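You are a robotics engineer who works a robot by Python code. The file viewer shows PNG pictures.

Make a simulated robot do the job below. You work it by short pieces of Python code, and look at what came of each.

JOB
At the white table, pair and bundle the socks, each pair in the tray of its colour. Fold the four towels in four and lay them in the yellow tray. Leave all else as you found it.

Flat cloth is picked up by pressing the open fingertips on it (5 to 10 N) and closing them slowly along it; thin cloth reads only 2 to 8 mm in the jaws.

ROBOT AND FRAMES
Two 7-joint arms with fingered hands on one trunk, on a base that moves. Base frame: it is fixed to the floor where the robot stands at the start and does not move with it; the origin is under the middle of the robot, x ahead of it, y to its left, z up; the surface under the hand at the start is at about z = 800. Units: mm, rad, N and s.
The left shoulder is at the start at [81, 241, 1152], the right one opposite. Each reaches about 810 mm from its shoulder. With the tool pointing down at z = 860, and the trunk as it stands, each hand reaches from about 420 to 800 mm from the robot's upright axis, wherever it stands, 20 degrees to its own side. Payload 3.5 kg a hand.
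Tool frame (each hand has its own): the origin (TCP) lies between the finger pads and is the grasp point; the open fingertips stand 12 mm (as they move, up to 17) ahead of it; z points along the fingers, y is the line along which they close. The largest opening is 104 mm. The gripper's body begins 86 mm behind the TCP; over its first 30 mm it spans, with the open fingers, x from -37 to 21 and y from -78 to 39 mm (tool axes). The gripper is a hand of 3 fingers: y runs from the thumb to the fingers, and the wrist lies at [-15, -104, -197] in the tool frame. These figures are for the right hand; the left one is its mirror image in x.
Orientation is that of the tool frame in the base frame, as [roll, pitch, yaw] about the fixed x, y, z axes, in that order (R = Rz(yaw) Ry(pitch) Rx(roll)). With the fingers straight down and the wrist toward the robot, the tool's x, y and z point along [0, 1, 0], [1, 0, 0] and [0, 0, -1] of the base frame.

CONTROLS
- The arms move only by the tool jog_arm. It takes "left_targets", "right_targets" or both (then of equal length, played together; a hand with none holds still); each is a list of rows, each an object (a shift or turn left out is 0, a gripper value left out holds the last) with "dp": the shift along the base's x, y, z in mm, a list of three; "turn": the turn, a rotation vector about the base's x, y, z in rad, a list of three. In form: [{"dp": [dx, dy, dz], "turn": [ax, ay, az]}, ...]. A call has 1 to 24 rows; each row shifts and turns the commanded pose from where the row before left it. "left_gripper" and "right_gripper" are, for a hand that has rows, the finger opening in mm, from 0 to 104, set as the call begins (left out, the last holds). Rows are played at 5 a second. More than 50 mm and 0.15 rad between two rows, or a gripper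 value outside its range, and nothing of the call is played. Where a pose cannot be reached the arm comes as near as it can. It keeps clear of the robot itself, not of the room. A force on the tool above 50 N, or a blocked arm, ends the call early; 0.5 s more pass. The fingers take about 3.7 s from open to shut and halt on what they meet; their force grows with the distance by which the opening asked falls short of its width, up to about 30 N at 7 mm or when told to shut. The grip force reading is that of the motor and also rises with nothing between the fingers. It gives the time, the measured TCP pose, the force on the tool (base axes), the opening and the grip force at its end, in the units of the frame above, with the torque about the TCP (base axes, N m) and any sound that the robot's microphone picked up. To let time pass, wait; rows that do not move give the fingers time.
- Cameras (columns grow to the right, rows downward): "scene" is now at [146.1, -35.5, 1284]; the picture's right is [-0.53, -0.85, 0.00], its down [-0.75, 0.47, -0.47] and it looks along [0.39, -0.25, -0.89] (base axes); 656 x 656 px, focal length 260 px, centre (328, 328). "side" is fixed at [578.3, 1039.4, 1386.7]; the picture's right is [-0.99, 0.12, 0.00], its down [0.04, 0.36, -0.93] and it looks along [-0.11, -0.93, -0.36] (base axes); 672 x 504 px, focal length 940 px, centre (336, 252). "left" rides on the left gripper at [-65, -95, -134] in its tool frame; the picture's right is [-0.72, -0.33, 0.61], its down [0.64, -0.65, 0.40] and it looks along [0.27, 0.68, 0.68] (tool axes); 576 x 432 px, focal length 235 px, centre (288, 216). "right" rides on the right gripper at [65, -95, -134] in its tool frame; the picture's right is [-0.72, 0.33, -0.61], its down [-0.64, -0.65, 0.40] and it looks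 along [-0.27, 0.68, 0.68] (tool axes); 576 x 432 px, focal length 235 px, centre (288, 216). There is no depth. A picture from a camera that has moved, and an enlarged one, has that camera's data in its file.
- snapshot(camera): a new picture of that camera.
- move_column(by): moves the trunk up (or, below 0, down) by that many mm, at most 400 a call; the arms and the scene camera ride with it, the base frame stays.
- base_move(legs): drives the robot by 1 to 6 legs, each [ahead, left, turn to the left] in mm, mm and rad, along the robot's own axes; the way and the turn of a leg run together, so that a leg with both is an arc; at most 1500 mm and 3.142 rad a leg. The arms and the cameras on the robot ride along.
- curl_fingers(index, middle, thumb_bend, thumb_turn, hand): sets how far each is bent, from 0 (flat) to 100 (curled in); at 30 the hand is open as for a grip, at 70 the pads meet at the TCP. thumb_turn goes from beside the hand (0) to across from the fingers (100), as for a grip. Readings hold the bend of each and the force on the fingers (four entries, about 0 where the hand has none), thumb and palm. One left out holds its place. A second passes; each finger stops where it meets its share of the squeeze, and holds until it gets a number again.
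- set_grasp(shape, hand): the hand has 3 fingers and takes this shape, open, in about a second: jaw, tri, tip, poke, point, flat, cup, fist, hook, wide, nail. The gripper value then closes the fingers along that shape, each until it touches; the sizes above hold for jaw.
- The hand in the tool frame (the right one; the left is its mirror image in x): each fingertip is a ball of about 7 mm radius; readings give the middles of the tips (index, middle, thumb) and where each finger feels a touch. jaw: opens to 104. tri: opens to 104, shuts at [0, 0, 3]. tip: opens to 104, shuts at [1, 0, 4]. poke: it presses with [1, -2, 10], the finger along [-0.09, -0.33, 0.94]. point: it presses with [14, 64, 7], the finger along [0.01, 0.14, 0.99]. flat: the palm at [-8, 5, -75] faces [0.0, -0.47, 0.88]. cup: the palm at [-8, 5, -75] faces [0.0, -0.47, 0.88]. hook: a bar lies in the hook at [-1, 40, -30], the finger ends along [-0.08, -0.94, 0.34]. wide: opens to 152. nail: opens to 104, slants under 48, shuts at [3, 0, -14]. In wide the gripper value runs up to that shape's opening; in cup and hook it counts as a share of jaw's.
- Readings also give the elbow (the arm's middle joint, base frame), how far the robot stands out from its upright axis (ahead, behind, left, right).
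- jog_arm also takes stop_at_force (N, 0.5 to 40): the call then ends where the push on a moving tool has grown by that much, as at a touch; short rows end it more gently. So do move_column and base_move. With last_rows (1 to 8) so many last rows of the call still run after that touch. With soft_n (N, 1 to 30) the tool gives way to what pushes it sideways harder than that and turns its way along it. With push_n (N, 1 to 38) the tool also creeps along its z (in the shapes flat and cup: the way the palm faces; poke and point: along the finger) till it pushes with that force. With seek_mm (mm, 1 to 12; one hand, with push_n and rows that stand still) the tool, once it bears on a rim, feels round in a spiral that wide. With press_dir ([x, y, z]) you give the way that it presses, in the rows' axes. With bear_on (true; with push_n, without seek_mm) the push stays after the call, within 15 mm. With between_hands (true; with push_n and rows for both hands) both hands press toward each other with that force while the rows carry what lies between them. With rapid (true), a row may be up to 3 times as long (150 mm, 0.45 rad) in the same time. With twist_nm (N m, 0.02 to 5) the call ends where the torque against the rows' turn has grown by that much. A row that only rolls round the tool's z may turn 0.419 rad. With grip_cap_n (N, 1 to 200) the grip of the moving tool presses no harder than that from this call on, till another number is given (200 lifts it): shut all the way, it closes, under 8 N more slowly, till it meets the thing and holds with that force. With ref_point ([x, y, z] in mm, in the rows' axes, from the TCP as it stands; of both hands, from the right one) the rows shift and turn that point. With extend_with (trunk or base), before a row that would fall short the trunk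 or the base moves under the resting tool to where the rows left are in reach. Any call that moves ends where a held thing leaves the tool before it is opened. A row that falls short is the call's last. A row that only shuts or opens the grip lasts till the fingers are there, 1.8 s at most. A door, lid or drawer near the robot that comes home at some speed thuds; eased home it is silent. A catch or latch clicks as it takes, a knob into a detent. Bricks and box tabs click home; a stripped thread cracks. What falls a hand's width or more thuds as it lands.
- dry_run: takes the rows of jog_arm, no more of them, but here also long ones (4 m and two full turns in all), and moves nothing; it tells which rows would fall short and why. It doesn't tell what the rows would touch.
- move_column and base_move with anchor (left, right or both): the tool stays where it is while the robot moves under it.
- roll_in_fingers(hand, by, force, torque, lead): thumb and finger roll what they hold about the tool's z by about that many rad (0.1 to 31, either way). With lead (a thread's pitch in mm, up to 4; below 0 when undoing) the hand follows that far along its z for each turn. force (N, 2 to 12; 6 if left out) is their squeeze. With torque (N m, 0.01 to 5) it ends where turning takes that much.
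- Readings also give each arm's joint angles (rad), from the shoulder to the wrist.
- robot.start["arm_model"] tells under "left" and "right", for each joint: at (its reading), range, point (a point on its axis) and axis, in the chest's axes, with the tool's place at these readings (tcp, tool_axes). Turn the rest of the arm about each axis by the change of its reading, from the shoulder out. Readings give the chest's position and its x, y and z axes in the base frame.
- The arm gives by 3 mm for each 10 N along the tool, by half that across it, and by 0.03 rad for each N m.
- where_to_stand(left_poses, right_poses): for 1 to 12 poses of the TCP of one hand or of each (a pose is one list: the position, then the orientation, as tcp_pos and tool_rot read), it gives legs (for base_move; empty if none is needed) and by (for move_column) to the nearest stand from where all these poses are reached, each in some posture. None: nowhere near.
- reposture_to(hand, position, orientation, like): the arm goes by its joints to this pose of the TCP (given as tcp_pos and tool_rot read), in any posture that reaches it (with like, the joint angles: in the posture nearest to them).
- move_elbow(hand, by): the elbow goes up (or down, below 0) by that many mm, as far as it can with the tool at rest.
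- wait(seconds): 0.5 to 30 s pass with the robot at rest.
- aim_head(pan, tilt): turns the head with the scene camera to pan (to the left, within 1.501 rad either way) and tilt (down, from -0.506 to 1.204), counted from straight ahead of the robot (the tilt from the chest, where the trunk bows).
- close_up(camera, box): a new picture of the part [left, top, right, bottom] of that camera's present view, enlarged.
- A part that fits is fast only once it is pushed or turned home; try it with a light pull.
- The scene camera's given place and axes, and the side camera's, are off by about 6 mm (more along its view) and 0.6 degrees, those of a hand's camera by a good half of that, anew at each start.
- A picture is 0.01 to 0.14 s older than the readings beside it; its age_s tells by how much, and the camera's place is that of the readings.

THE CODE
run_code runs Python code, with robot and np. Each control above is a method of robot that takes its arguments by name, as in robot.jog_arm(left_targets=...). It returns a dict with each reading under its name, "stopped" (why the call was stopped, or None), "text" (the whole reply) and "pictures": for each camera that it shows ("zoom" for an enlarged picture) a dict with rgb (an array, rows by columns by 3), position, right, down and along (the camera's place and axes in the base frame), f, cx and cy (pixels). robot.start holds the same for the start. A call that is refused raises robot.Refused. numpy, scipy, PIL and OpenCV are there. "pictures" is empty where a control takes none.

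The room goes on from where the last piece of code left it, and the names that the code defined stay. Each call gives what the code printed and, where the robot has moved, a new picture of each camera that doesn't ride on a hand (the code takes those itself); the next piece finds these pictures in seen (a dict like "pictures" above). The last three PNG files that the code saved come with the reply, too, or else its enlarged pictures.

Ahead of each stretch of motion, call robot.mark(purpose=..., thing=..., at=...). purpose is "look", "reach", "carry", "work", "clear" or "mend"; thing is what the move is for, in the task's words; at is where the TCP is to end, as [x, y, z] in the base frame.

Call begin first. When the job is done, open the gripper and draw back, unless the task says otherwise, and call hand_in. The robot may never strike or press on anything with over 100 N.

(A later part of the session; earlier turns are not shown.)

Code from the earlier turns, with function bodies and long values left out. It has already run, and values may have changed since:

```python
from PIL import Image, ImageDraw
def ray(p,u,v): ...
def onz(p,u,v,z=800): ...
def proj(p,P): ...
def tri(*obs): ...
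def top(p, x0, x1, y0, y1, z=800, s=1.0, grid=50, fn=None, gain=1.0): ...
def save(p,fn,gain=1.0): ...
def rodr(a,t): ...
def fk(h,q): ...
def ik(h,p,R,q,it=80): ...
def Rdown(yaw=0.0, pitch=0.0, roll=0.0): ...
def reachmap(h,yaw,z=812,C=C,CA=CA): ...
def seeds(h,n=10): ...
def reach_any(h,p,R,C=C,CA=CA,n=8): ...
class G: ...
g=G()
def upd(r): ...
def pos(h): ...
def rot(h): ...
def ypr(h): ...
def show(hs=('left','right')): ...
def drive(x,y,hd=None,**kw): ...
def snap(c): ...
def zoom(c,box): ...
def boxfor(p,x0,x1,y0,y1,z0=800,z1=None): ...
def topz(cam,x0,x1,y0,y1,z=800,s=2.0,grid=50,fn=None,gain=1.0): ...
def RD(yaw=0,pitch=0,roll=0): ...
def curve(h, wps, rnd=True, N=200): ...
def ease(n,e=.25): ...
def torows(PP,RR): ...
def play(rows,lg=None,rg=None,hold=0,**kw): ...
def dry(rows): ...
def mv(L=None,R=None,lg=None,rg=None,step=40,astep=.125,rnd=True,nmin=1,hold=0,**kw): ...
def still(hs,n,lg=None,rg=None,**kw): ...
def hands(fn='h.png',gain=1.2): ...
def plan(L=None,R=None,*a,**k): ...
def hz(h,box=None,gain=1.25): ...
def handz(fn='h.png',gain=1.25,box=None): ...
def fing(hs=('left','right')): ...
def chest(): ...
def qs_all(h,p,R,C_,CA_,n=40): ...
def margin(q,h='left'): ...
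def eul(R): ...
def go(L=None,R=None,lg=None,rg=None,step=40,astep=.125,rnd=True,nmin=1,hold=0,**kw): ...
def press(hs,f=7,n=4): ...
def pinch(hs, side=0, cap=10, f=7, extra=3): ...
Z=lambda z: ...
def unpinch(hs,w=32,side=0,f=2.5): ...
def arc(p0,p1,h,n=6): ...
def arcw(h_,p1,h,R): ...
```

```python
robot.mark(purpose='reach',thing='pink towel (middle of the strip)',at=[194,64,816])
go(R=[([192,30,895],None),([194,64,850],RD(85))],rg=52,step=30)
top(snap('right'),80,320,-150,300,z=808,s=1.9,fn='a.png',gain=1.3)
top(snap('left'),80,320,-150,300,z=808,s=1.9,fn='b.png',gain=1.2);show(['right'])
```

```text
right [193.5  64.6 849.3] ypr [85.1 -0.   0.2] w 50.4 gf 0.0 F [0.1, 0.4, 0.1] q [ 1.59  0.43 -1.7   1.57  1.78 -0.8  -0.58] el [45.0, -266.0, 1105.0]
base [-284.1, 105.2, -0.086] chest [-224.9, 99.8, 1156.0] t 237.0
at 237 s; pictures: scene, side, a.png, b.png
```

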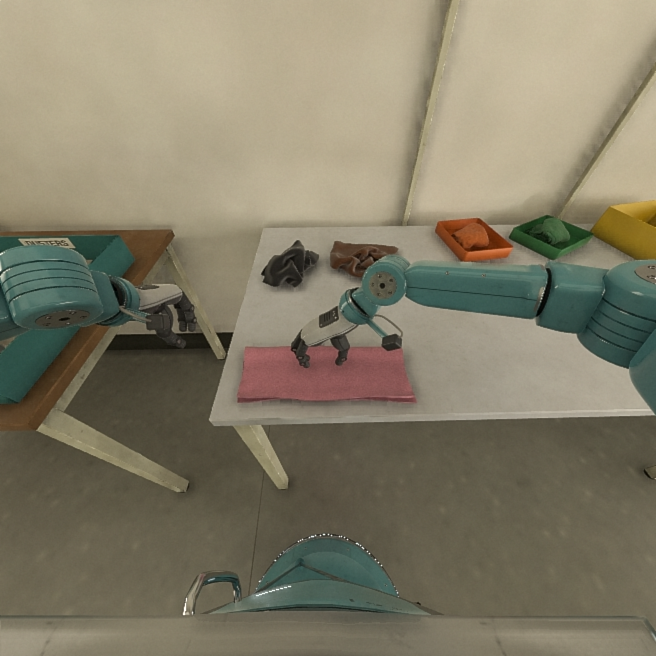

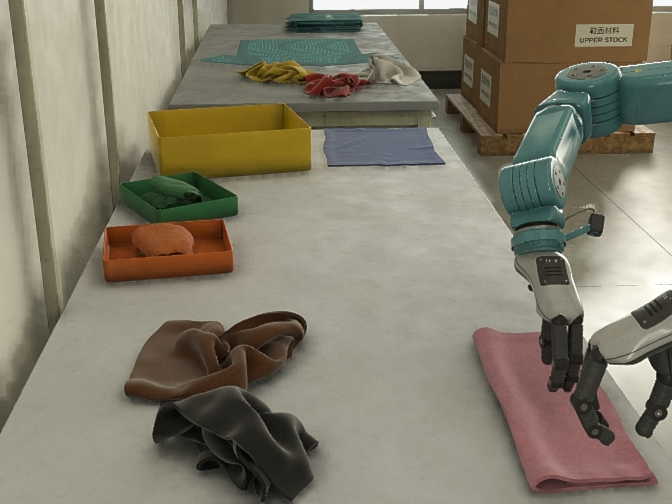

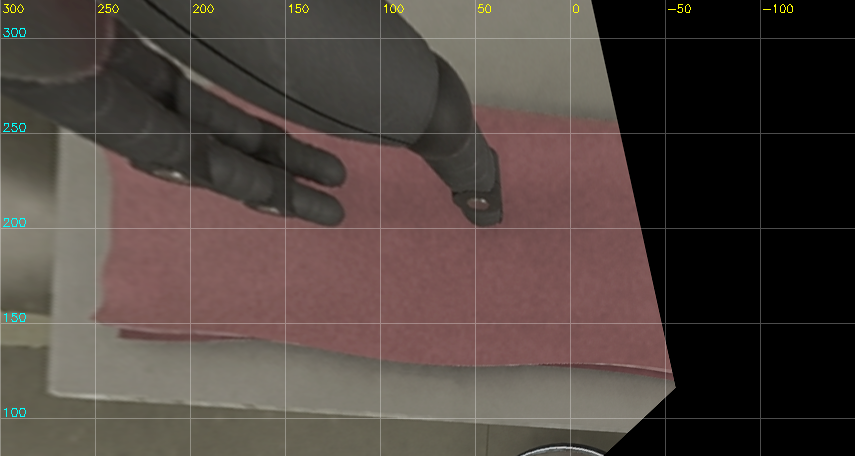

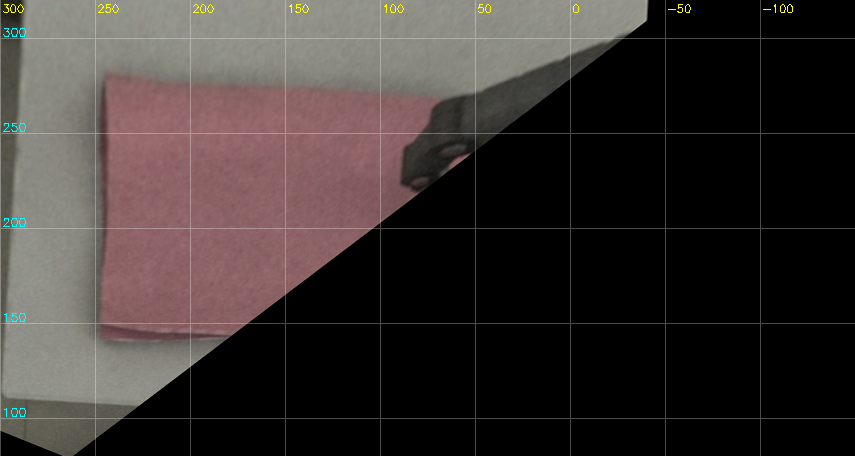

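```python
go(R=[197,63.5,820],step=18)
press(['right']);show(['right'])
pinch(['right'],side=0,cap=10);show(['right']);fing(['right'])
save(zoom('right',[100,120,440,400]),'a.png',1.3)
save(zoom('scene',[225,300,425,420]),'b.png',1.2)
```

```text
right [197.2  63.3 817.5] ypr [85.   0.1  0.1] w 51.5 gf 0.0 F [-0.7, 0.0, 4.9] q [ 1.52  0.41 -1.71  1.5   1.76 -0.77 -0.64] el [43.0, -260.0, 1085.0]
base [-284.2, 105.2, -0.086] chest [-225.2, 99.8, 1156.1] t 238.9
right [197.6  63.8 817.9] ypr [85.1  0.1  0. ] w 3.2 gf 9.9 F [-0.8, 1.1, 7.9] q [ 1.52  0.41 -1.7   1.5   1.76 -0.78 -0.64] el [43.0, -260.0, 1084.0]
base [-284.1, 105.2, -0.086] chest [-225.4, 99.9, 1156.1] t 244.3
right gap 20.3 [[6.4, 4.9, 4.1], [-12.8, 6.9, 4.3], [-0.6, -14.4, 3.0]] bend [70.0, 70.0, 65.0, 100.0] ff [0.0, 0.0, 0.0, 0.1, 0.0, 0.1] gf 9.9 w 3.2
at 244 s; pictures: scene, side, a.png, b.png
```

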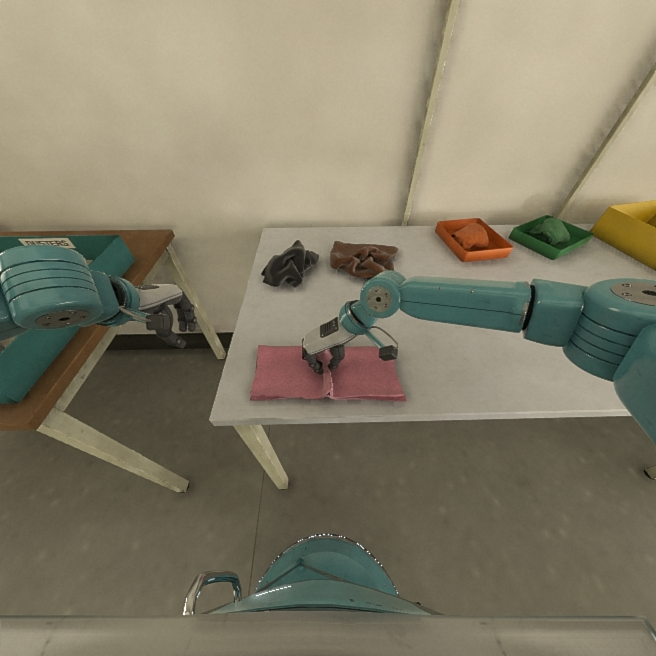

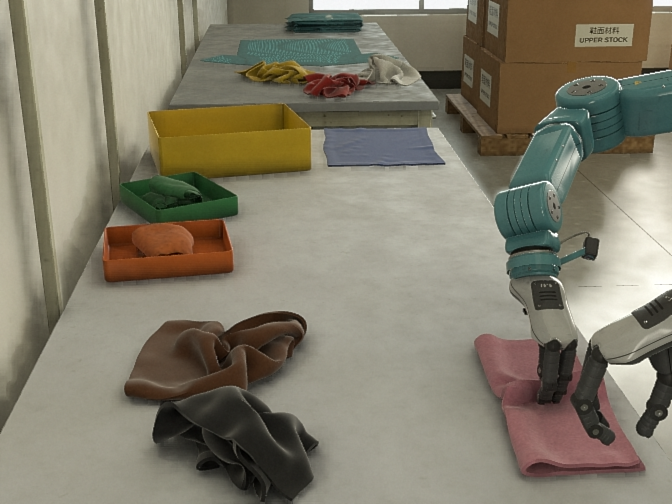

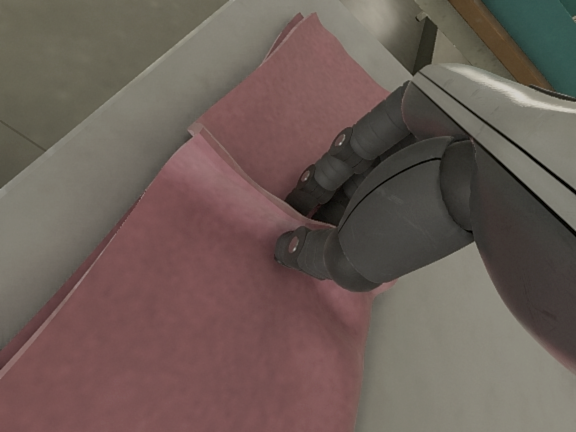

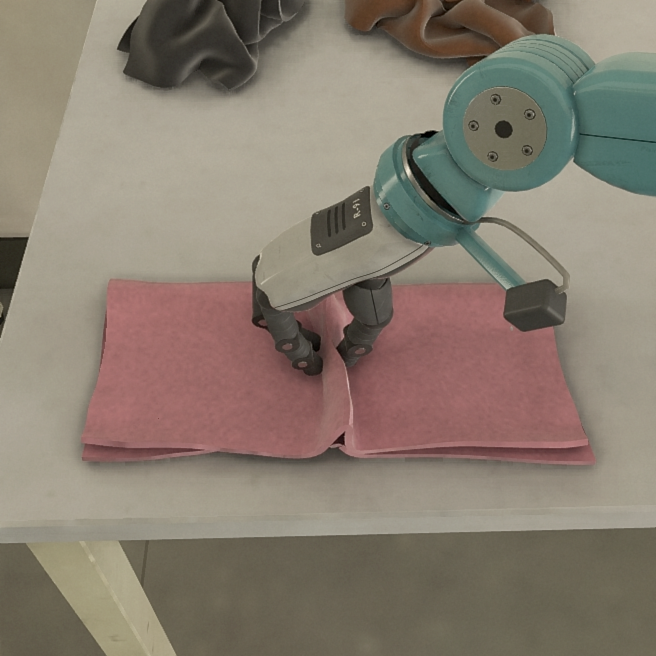

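```python
robot.mark(purpose='work',thing='pink towel: second fold',at=[225,40,1010])
go(R=[([200,63,900],None),([215,60,1010],RD(85))],step=28);show(['right']);fing(['right'])
save(zoom('scene',[225,220,425,420]),'a.png',1.2)
save(zoom('side',[440,160,672,440]),'b.png',1.2)
hands()
```

```text
right [ 214.5   59.2 1006.3] ypr [85.  -0.   0.1] w 3.0 gf 10.1 F [0.1, -0.1, -0.6] q [ 1.83  0.42 -1.52  1.52  1.96 -1.09 -0.55] el [48.1, -265.0, 1178.0]
base [-284.1, 105.2, -0.086] chest [-225.1, 99.9, 1156.6] t 247.2
right gap 20.3 [[6.4, 4.9, 4.1], [-12.8, 6.9, 4.3], [-0.6, -14.4, 3.0]] bend [70.0, 70.0, 65.0, 100.0] ff [0.0, 0.0, 0.1, 0.0, 0.0, 0.1] gf 10.1 w 3.0
at 249 s; pictures: scene, side, a.png, b.png, h.png
```

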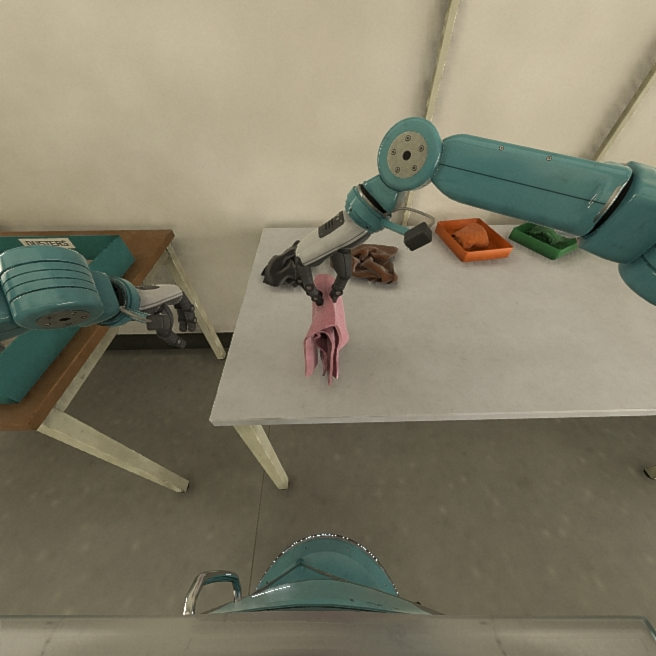

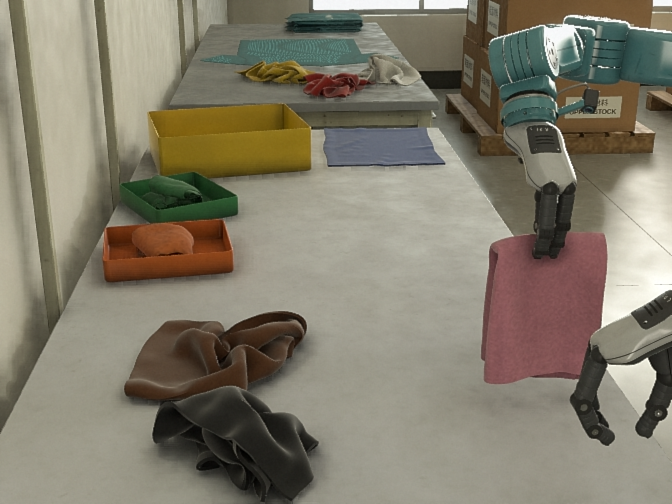

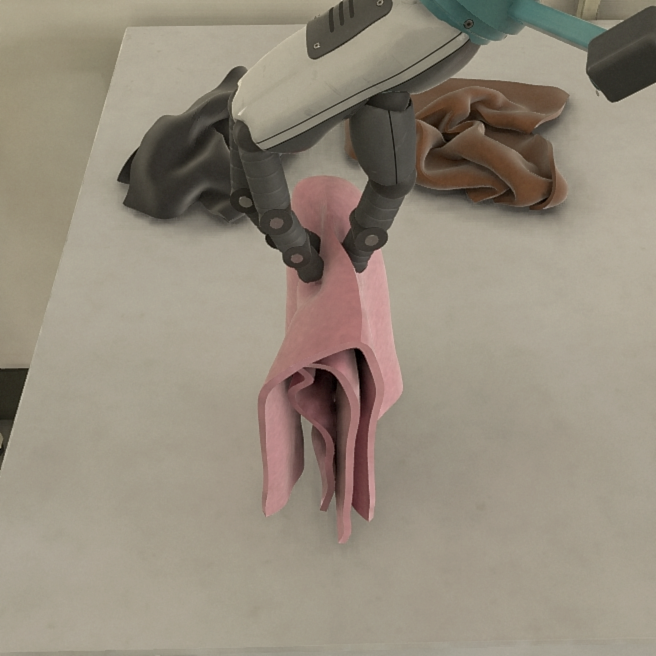

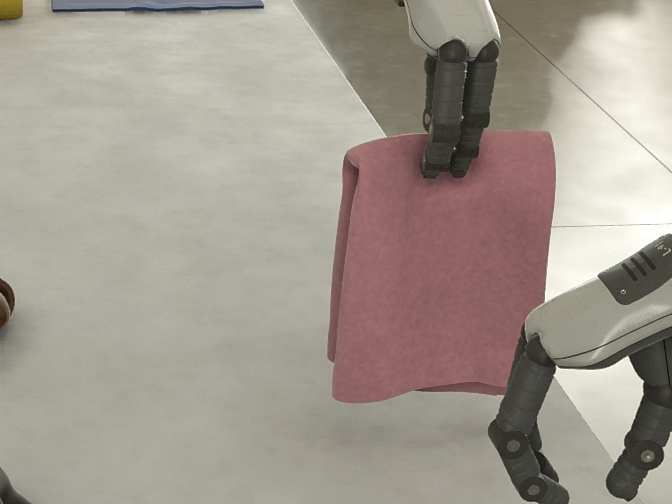

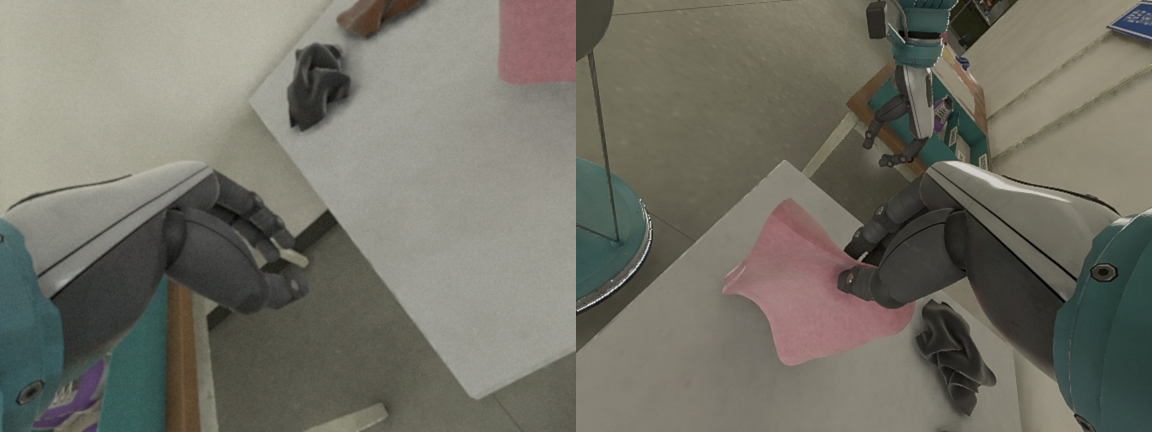

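```python
robot.mark(purpose='carry',thing='pink towel, to the yellow tray',at=[600,-1120,825])
go(R=[([170,-110,1085],RD(5))],step=30,astep=.11);fing(['right'])
drive(-100,-950,-0.058);show();fing(['right'])
Pt=snap('scene');Ps=snap('side')
qt=zoom('scene',[280,210,520,400]);save(qt,'a.png',1.2)
qs=zoom('side',[135,60,345,200]);save(qs,'b.png',1.2)
hands()
```

```text
right gap 19.6 [[6.1, 3.3, 3.9], [-10.8, 8.1, 4.3], [-6.3, -13.9, 3.2]] bend [71.0, 68.0, 66.0, 100.0] ff [0.0, 0.0, 0.0, 0.0, 0.0, 0.1] gf 9.7 w 0.9
left [ 408.7 -699.3  925.3] ypr [-2.1 -0.2 -0.1] w 24.2 gf 0.1 F [0.5, -0.2, 0.4] q [ 1.52  1.16 -1.44  2.23  0.88 -1.28  1.16] el [156.1, -443.0, 1126.0]
right [  375.4 -1131.4  1084.7] ypr [7.9 0.  0.1] w 0.0 gf 9.8 F [-0.2, 1.2, 0.0] q [ 2.27  0.91 -1.71  2.17  1.42 -1.32  1.13] el [151.0, -1411.0, 1255.0]
base [-91.8, -937.0, -0.045] chest [-29.7, -941.6, 1157.3] t 258.4
right gap 19.4 [[5.7, 1.5, 4.1], [-11.4, 7.1, 5.5], [-4.6, -15.1, 2.4]] bend [71.0, 69.0, 67.0, 100.0] ff [0.1, 0.0, 0.0, 0.0, 0.0, 0.0] gf 9.8 w 0.0
at 260 s; pictures: scene, side, a.png, b.png, h.png
```

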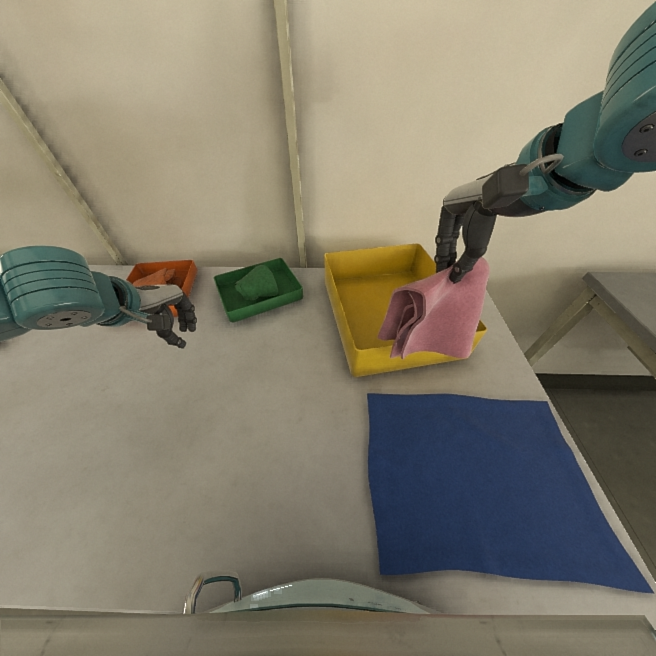

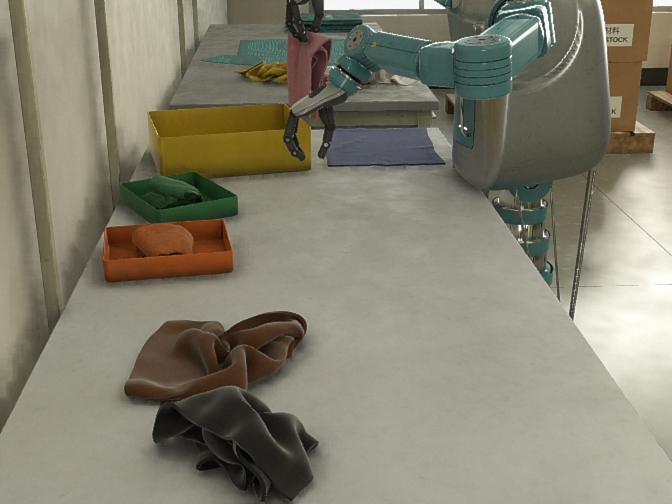

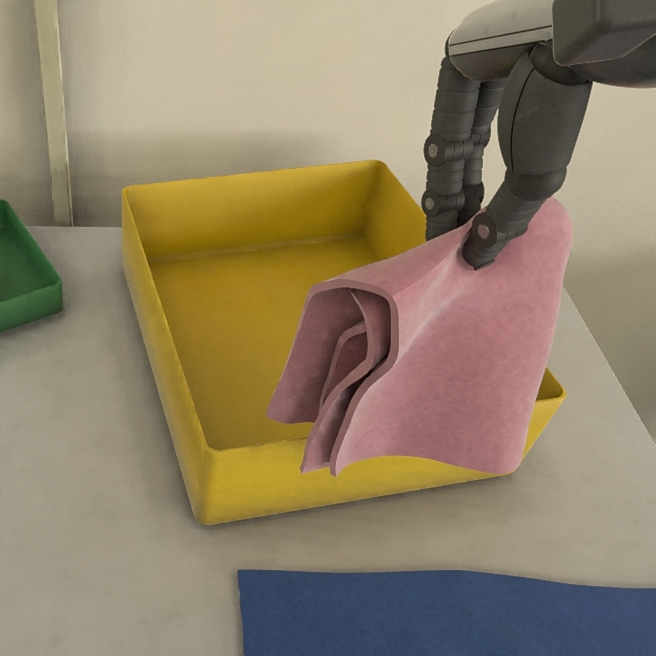

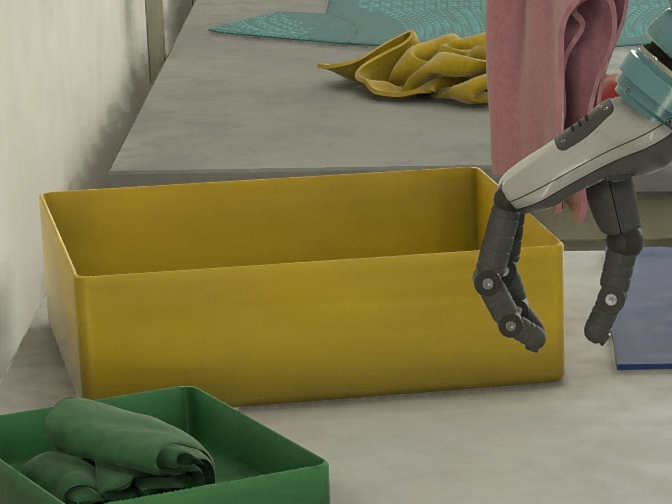

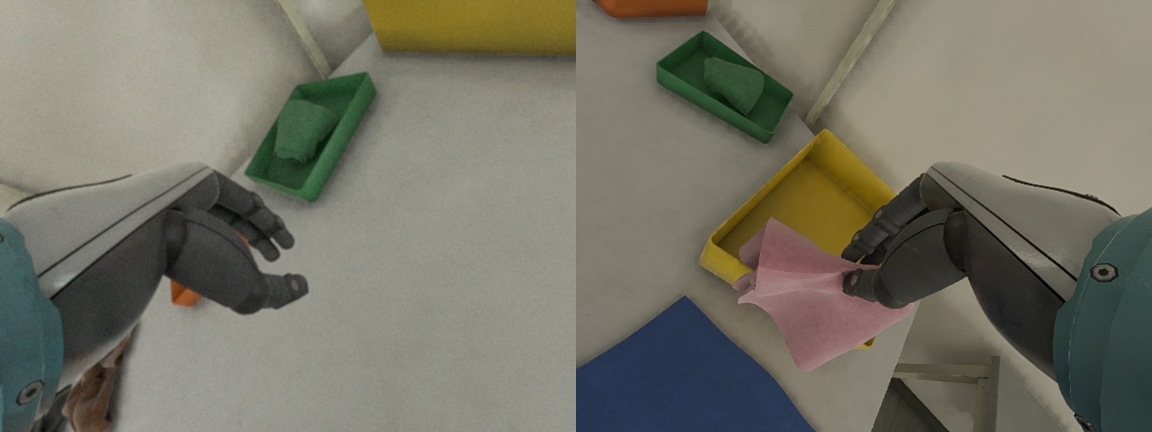

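```python
TR={}
for k,a,b in (('FL',(123,187),(78,277)),('FR',(383,160),(41,194)),('NL',(207,450),(563,243)),('NR',(566,394),(480,167))):
    X,e=tri((qt,*a),(qs,*b));TR[k]=X;print(k,X.round(),e,onz(qt,*a,900).round())
print(onz(qt,203,524,800).round())
print(tri((qt,303,471),(qs,560,212)),tri((qt,336,474),(qs,581,222)))
a=top(qt,350,780,-1300,-940,z=900,s=1.5,gain=1.2);b=top(g.hr,350,780,-1300,-940,z=900,s=1.5,gain=1.3)
Image.fromarray(np.hstack([a,b])).save('a.png')
```

```text
FL [ 717. -964.  895.] [1.2, 1.2] [ 711. -964.  900.]
FR [  760. -1245.   892.] [2.4, 2.4] [  750. -1241.   900.]
NL [  384. -1013.   895.] [1.5, 1.5] [  378. -1012.   900.]
NR [  424. -1294.   892.] [1.3, 1.3] [  419. -1288.   900.]
[  378. -1017.   800.]
(array([  372.21025389, -1081.3409114 ,   895.65035206]), [10.1, 10.1]) (array([  362.31880448, -1102.52488055,   888.98325613]), [0.9, 0.9])
at 260 s; pictures: a.png
```

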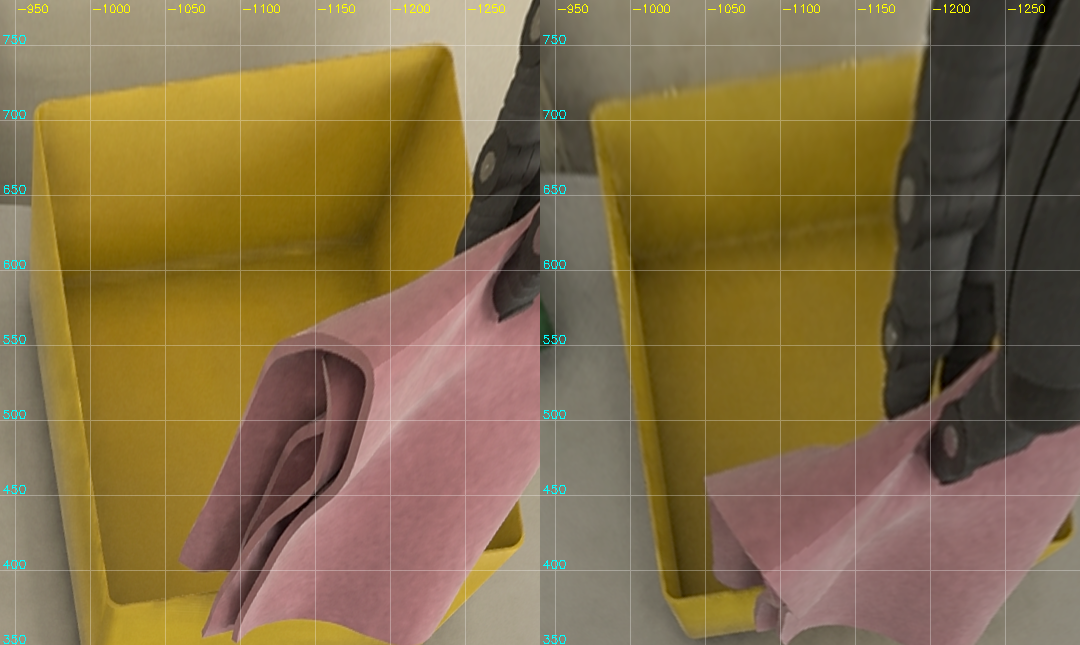

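```python
zr=zoom('right',[130,190,370,390]);save(zr,'a.png',1.3)
zs=zoom('side',[250,10,380,130]);save(zs,'b.png',1.3)
zc=zoom('scene',[360,240,510,380]);save(zc,'c.png',1.2)
```

```text
at 260 s; pictures: a.png, b.png, c.png
```

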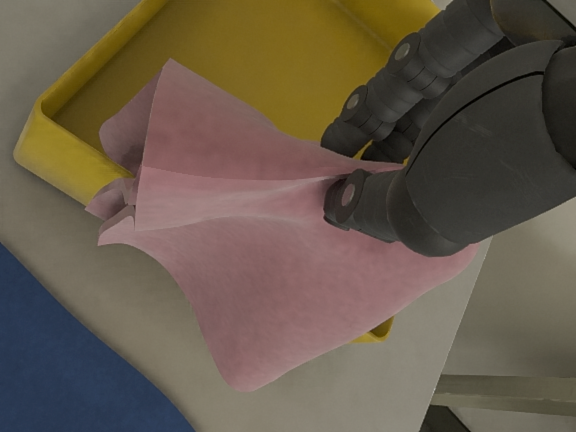

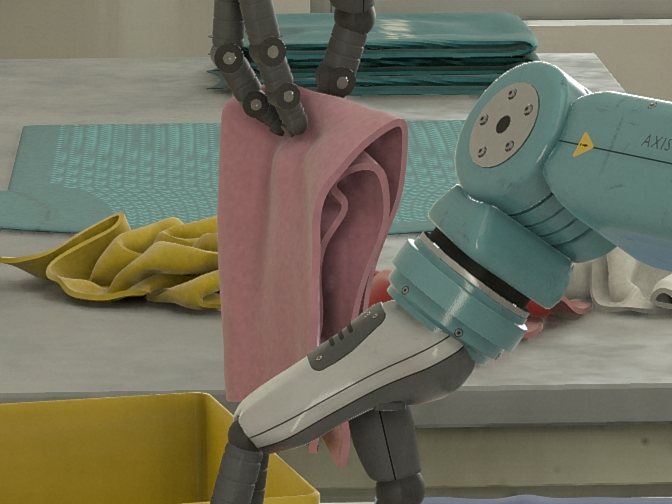

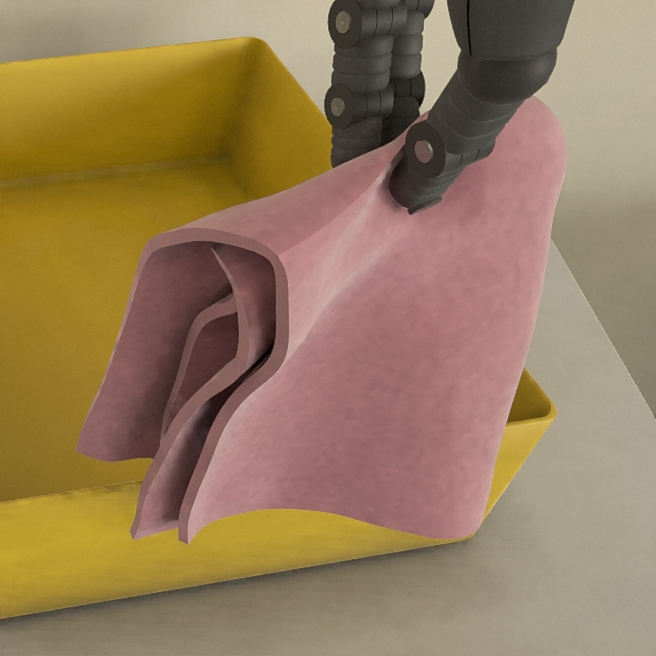

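```python
for nm,a,b in (('near open corner',(188,542),(99,245)),('2nd',(135,538),(85,209)),('far open',(78,452),(101,135)),('fold side bottom',(465,537),(238,390)),('top open near',(283,258),(137,229))):
    X,e=tri((zc,*a),(zr,*b));print(nm,X.round(),e,(X-pos('right')).round())
print(tri((zc,188,542),(zs,343,467)),tri((zc,283,258),(zs,405,122)))
```

```text
near open corner [  353. -1101.   896.] [2.9, 2.9] [ -22.   30. -188.]
2nd [  365. -1083.   884.] [2.4, 2.4] [ -10.   49. -201.]
far open [  391. -1058.   912.] [3.1, 3.1] [  16.   74. -172.]
fold side bottom [  339. -1209.   916.] [1.9, 1.9] [ -36.  -77. -169.]
top open near [  318. -1086.  1086.] [9.6, 9.6] [-57.  45.   1.]
(array([  362.0481639 , -1102.86514773,   887.5578161 ]), [0.9, 0.9]) (array([  330.57378138, -1081.86661393,  1079.29158086]), [0.5, 0.5])
at 260 s; pictures: none, as the robot has not moved
```

```python
TC=np.array([571,-1133,0.]);ta=np.radians(8.4);TU=np.array([np.cos(ta),np.sin(ta),0]);TV=np.array([-np.sin(ta),np.cos(ta),0])
def TP(u,z,v=0): return TC+u*TU+v*TV+np.array([0,0,z])
print(dry(plan(R=[(TP(-90,1090),None),(TP(-80,990),RD(5,0,6)),(TP(0,930),None),(TP(66,828),RD(5,0,0))]))[:200])
go(R=[(TP(-100,1095),None),(TP(-88,1040),None),(TP(-84,985),RD(5,0,6)),(TP(-40,962),None),(TP(5,930),RD(5,0,3))],step=22);show(['right']);fing(['right'])
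save(zoom('scene',[310,220,500,390]),'c.png',1.2)
save(zoom('side',[135,40,345,200]),'b.png',1.2)
save(zoom('right',[100,130,400,400]),'a.png',1.3)
```

```text
every row is in reach
right fingertips at the last pose, as now bent (base frame): [[638.0, -1117.0, 825.0], [644.0, -1134.0, 824.0], [622.0, -1129.0, 826.0]]
right [  575.9 -1131.7   929.9] ypr [5.  0.2 3.1] w 0.0 gf 10.4 F [-0.2, 0.5, 0.2] q [ 1.82  0.54 -1.81  1.31  1.26 -0.87  0.83] el [247.0, -1325.0, 1169.0]
base [-91.8, -937.2, -0.045] chest [-29.9, -941.5, 1157.7] t 263.7
right gap 19.4 [[5.7, 1.5, 4.1], [-11.4, 7.1, 5.5], [-4.6, -15.1, 2.4]] bend [71.0, 69.0, 67.0, 100.0] ff [0.1, 0.0, 0.1, 0.0, 0.0, 0.0] gf 10.4 w 0.0
at 264 s; pictures: scene, side, c.png, b.png, a.png
```

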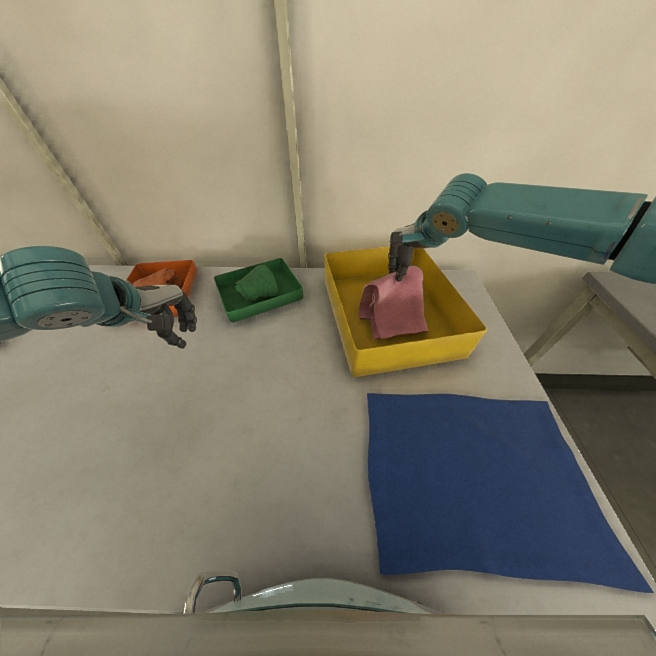

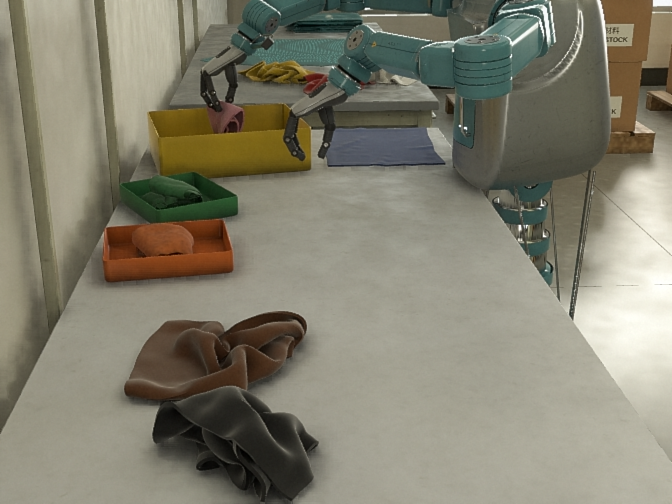

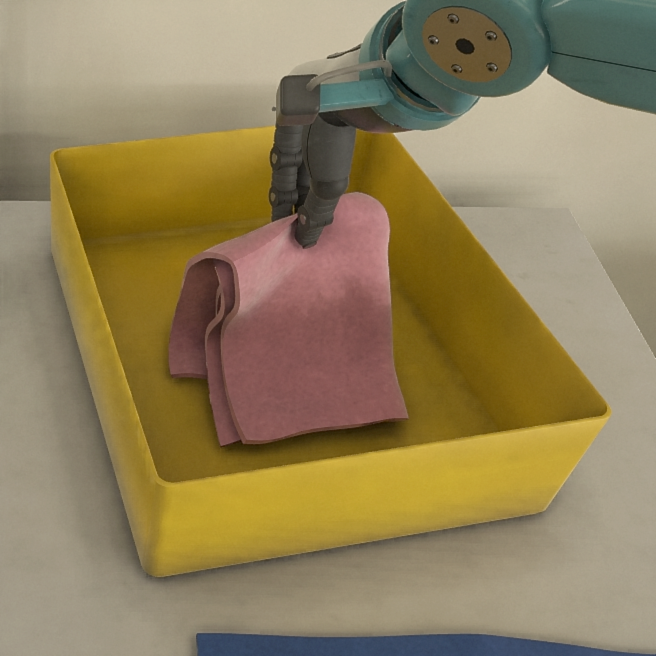

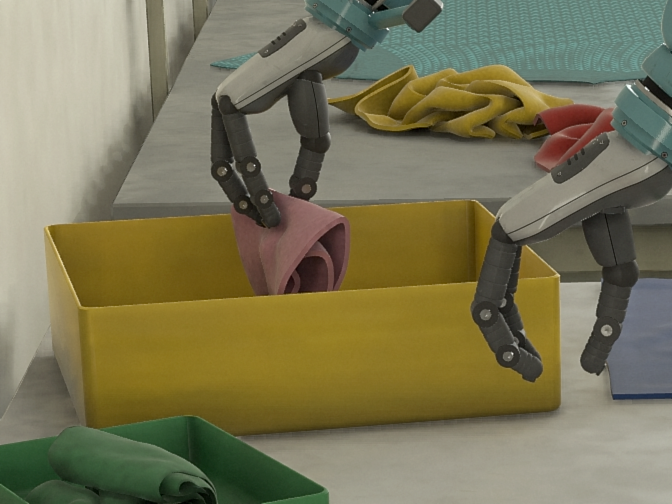

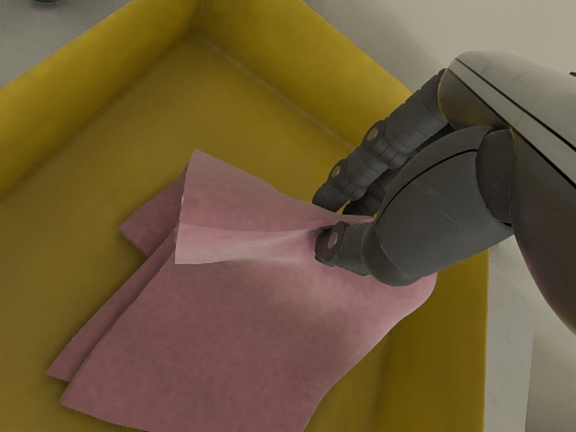

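```python
zc=zoom('scene',[340,255,450,350]);save(zc,'c.png',1.3)
zr=snap('right');save(zr,'a.png',1.3)
def tuv(X): X=np.array(X)-TC; return np.round([X@TU,X@TV,X[2]])
top(zr,400,700,-1280,-980,z=806,s=2,gain=1.3,fn='b.png');
```

```text
at 264 s; pictures: c.png, a.png, b.png
```

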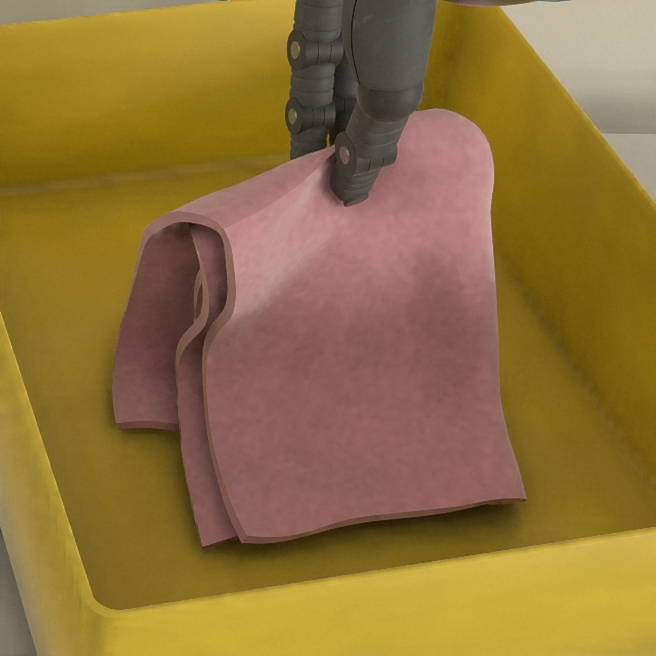

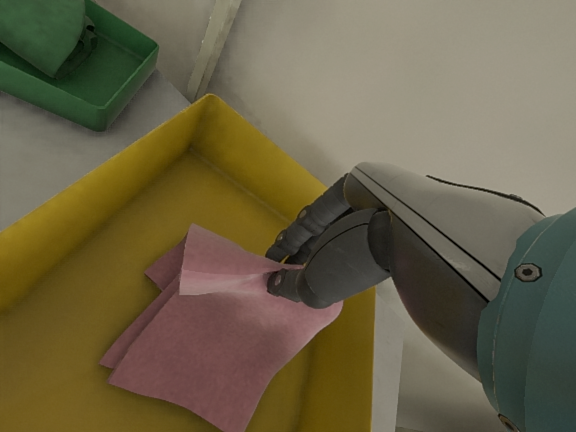

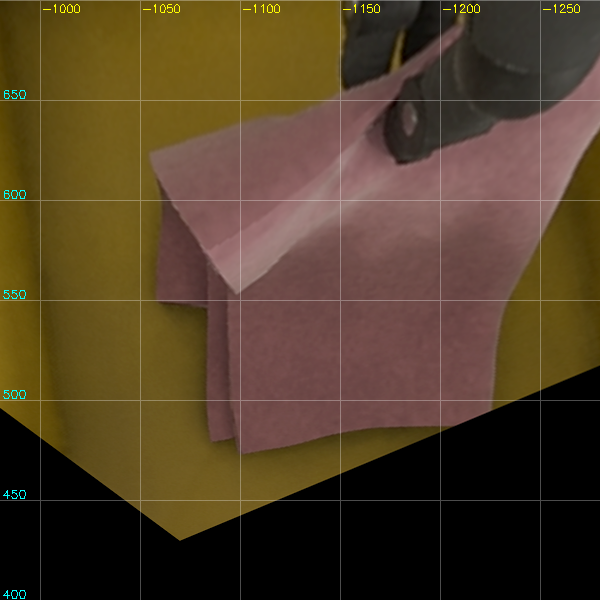

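```python
print(tuv(pos('right')))
for pit in (-20,-15,-10):
    rows=plan(R=[(TP(10,885),RD(6,pit*.8,2)),(TP(18,848),RD(7,pit,0))],step=14);t=dry(rows)
    if 'short' not in t: break
print(pit,t[:100])
if 'short' not in t: play(rows)
show(['right']);fing(['right'])
zc=zoom('scene',[330,255,470,375]);save(zc,'c.png',1.3)
zr=snap('right');save(zr,'a.png',1.3)
```

```text
[  5.   1. 930.]
-15 every row is in reach
right fingertips at the last pose, as now bent (base frame): [[589.0, -1125.0,
right [  588.6 -1130.9   848.7] ypr [  7.  -15.2  -0.1] w 0.0 gf 10.1 F [0.3, 1.0, 2.3] q [ 1.63  0.2  -1.72  0.62  1.54 -1.02  0.3 ] el [277.0, -1227.0, 1117.0]
base [-91.8, -937.2, -0.045] chest [-30.0, -941.5, 1157.8] t 265.8
right gap 19.1 [[5.7, 1.5, 4.1], [-11.1, 5.6, 4.5], [-3.3, -15.5, 2.5]] bend [71.0, 70.0, 67.0, 100.0] ff [0.1, 0.0, 0.0, 0.0, 0.0, 0.1] gf 10.1 w 0.0
at 266 s; pictures: scene, side, c.png, a.png
```

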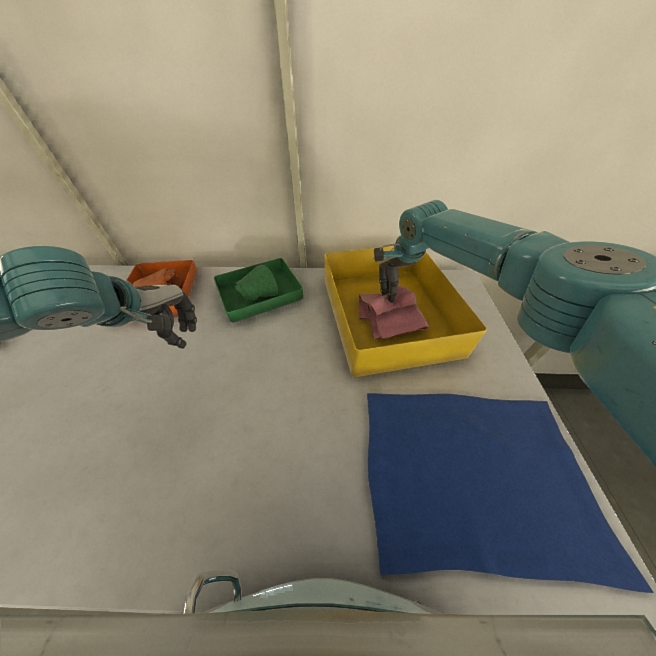

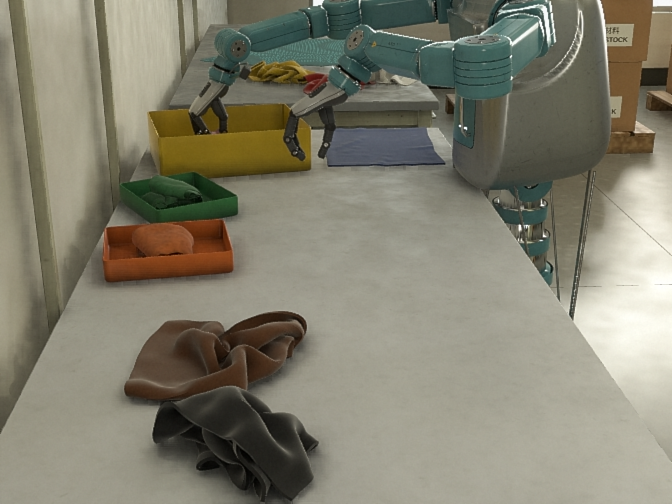

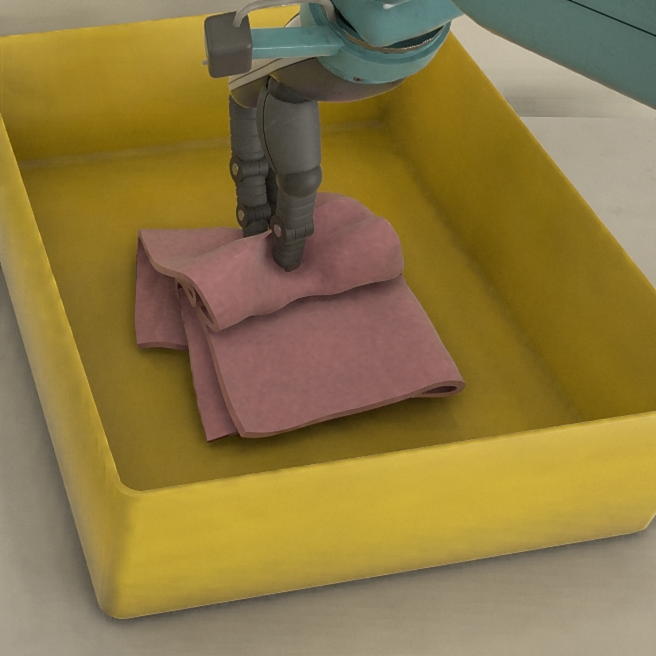

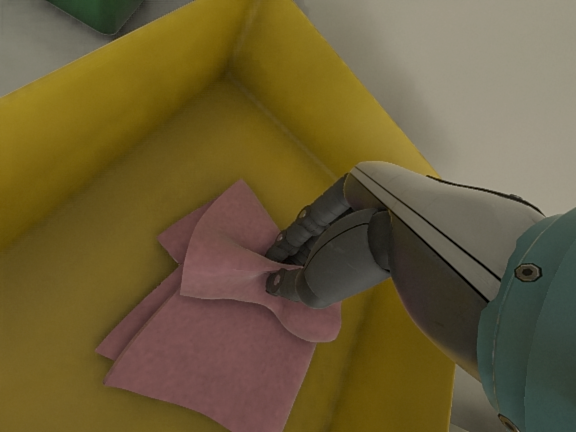

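```python
robot.mark(purpose='mend',thing='pink towel',at=TP(-205,1020).tolist())
go(R=[(TP(-10,930),None),(TP(-70,1040),None),(TP(-130,1112),RD(5,0,0)),(TP(-205,1100),None),(TP(-212,1030),RD(5,0,0))],step=26);show(['right']);fing(['right'])
zc=zoom('scene',[340,250,520,410]);save(zc,'c.png',1.3)
zr=snap('right');save(zr,'a.png',1.3)
save(zoom('side',[230,30,400,190]),'b.png',1.2)
```

```text
right [  361.9 -1163.6  1030.1] ypr [5.2 0.1 0. ] w 0.0 gf 9.6 F [-0.2, 1.0, -0.7] q [ 2.2   1.04 -1.8   2.31  1.26 -1.27  1.2 ] el [129.0, -1436.0, 1226.0]
base [-91.8, -937.2, -0.045] chest [-29.8, -941.5, 1157.6] t 271.0
right gap 18.6 [[6.3, 2.6, 4.1], [-10.7, 6.5, 5.7], [-4.5, -14.0, 3.0]] bend [71.0, 68.0, 66.0, 100.0] ff [0.0, 0.0, 0.0, 0.1, 0.1, 0.1] gf 9.6 w 0.0
at 271 s; pictures: scene, side, c.png, a.png, b.png
```

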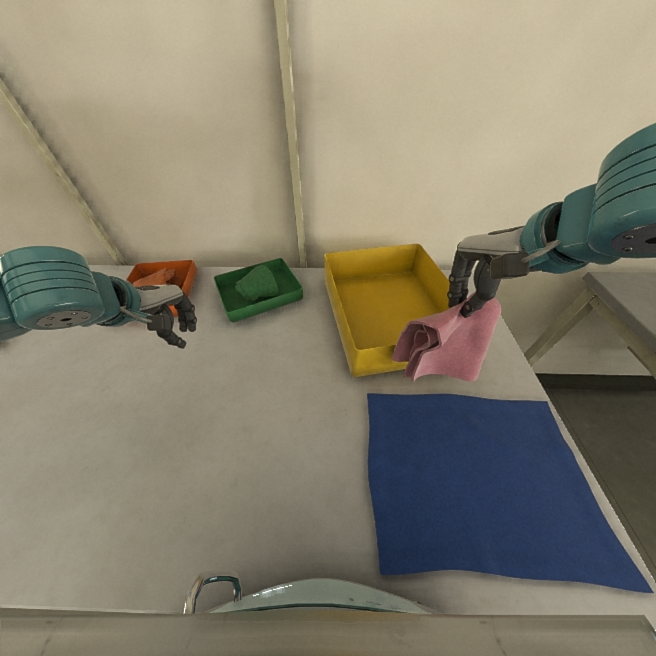

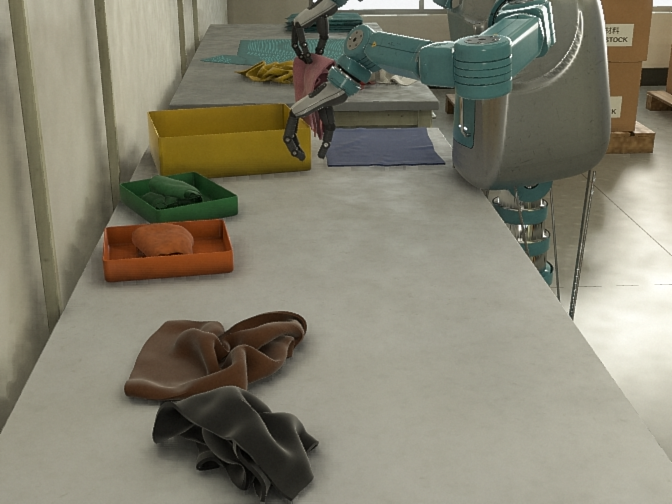

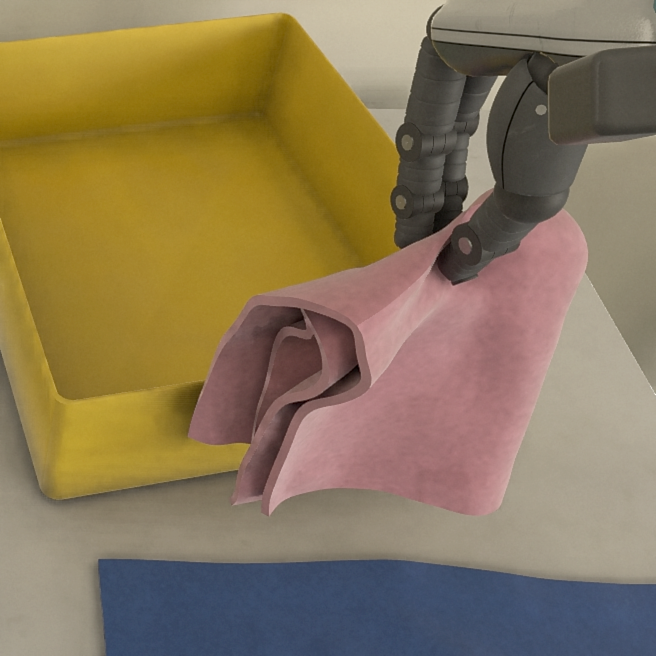

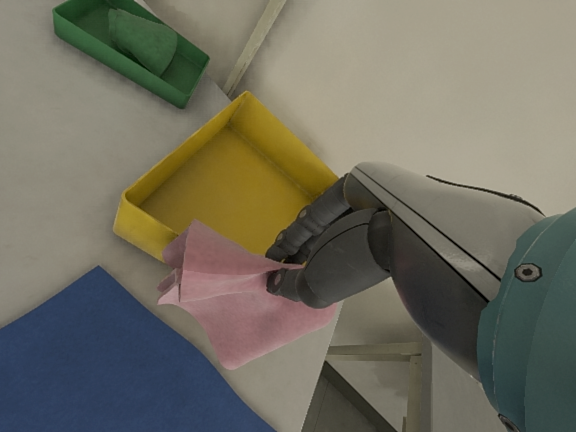

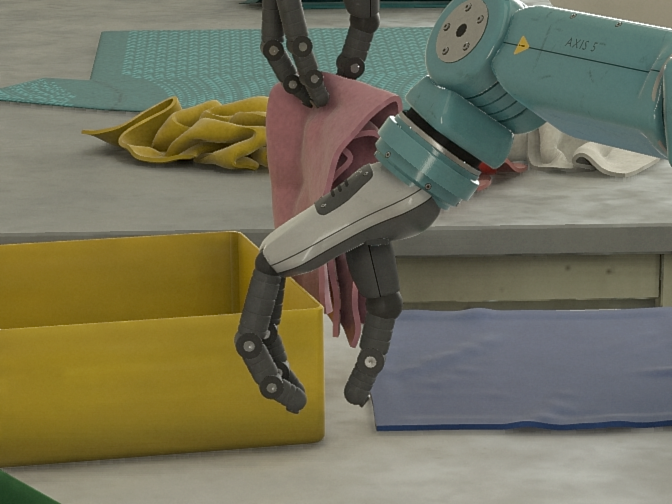

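```python
print(dry(plan(R=[(TP(-150,990),RD(7,-6)),(TP(-95,935),RD(8,-16)),(TP(-50,885),RD(8,-24)),(TP(0,850),RD(8,-22)),(TP(20,836),RD(8,-15))],step=20))[:300])
go(R=[(TP(-150,990),RD(7,-6)),(TP(-95,935),RD(8,-16)),(TP(-55,888),RD(8,-24))],step=20);show(['right']);fing(['right'])
zc=zoom('scene',[330,255,500,400]);save(zc,'c.png',1.3)
zr=snap('right');save(zr,'a.png',1.3)
save(zoom('side',[190,50,360,190]),'b.png',1.2)
```

```text
every row is in reach
right fingertips at the last pose, as now bent (base frame): [[592.0, -1124.0, 831.0], [597.0, -1140.0, 828.0], [577.0, -1137.0, 837.0]]
right [  516.5 -1141.    888.2] ypr [  8.1 -23.8   0. ] w 0.0 gf 10.2 F [-0.4, 0.2, 0.8] q [ 1.79  0.42 -1.82  1.1   1.6  -1.18  0.51] el [262.0, -1293.0, 1158.0]
base [-91.8, -937.2, -0.045] chest [-29.2, -941.5, 1155.8] t 274.4
right gap 18.9 [[5.6, 1.6, 3.5], [-10.1, 5.9, 5.2], [-4.0, -15.1, 2.5]] bend [71.0, 70.0, 66.0, 100.0] ff [0.0, 0.0, 0.1, 0.0, 0.0, 0.1] gf 10.2 w 0.0
at 275 s; pictures: scene, side, c.png, a.png, b.png
```

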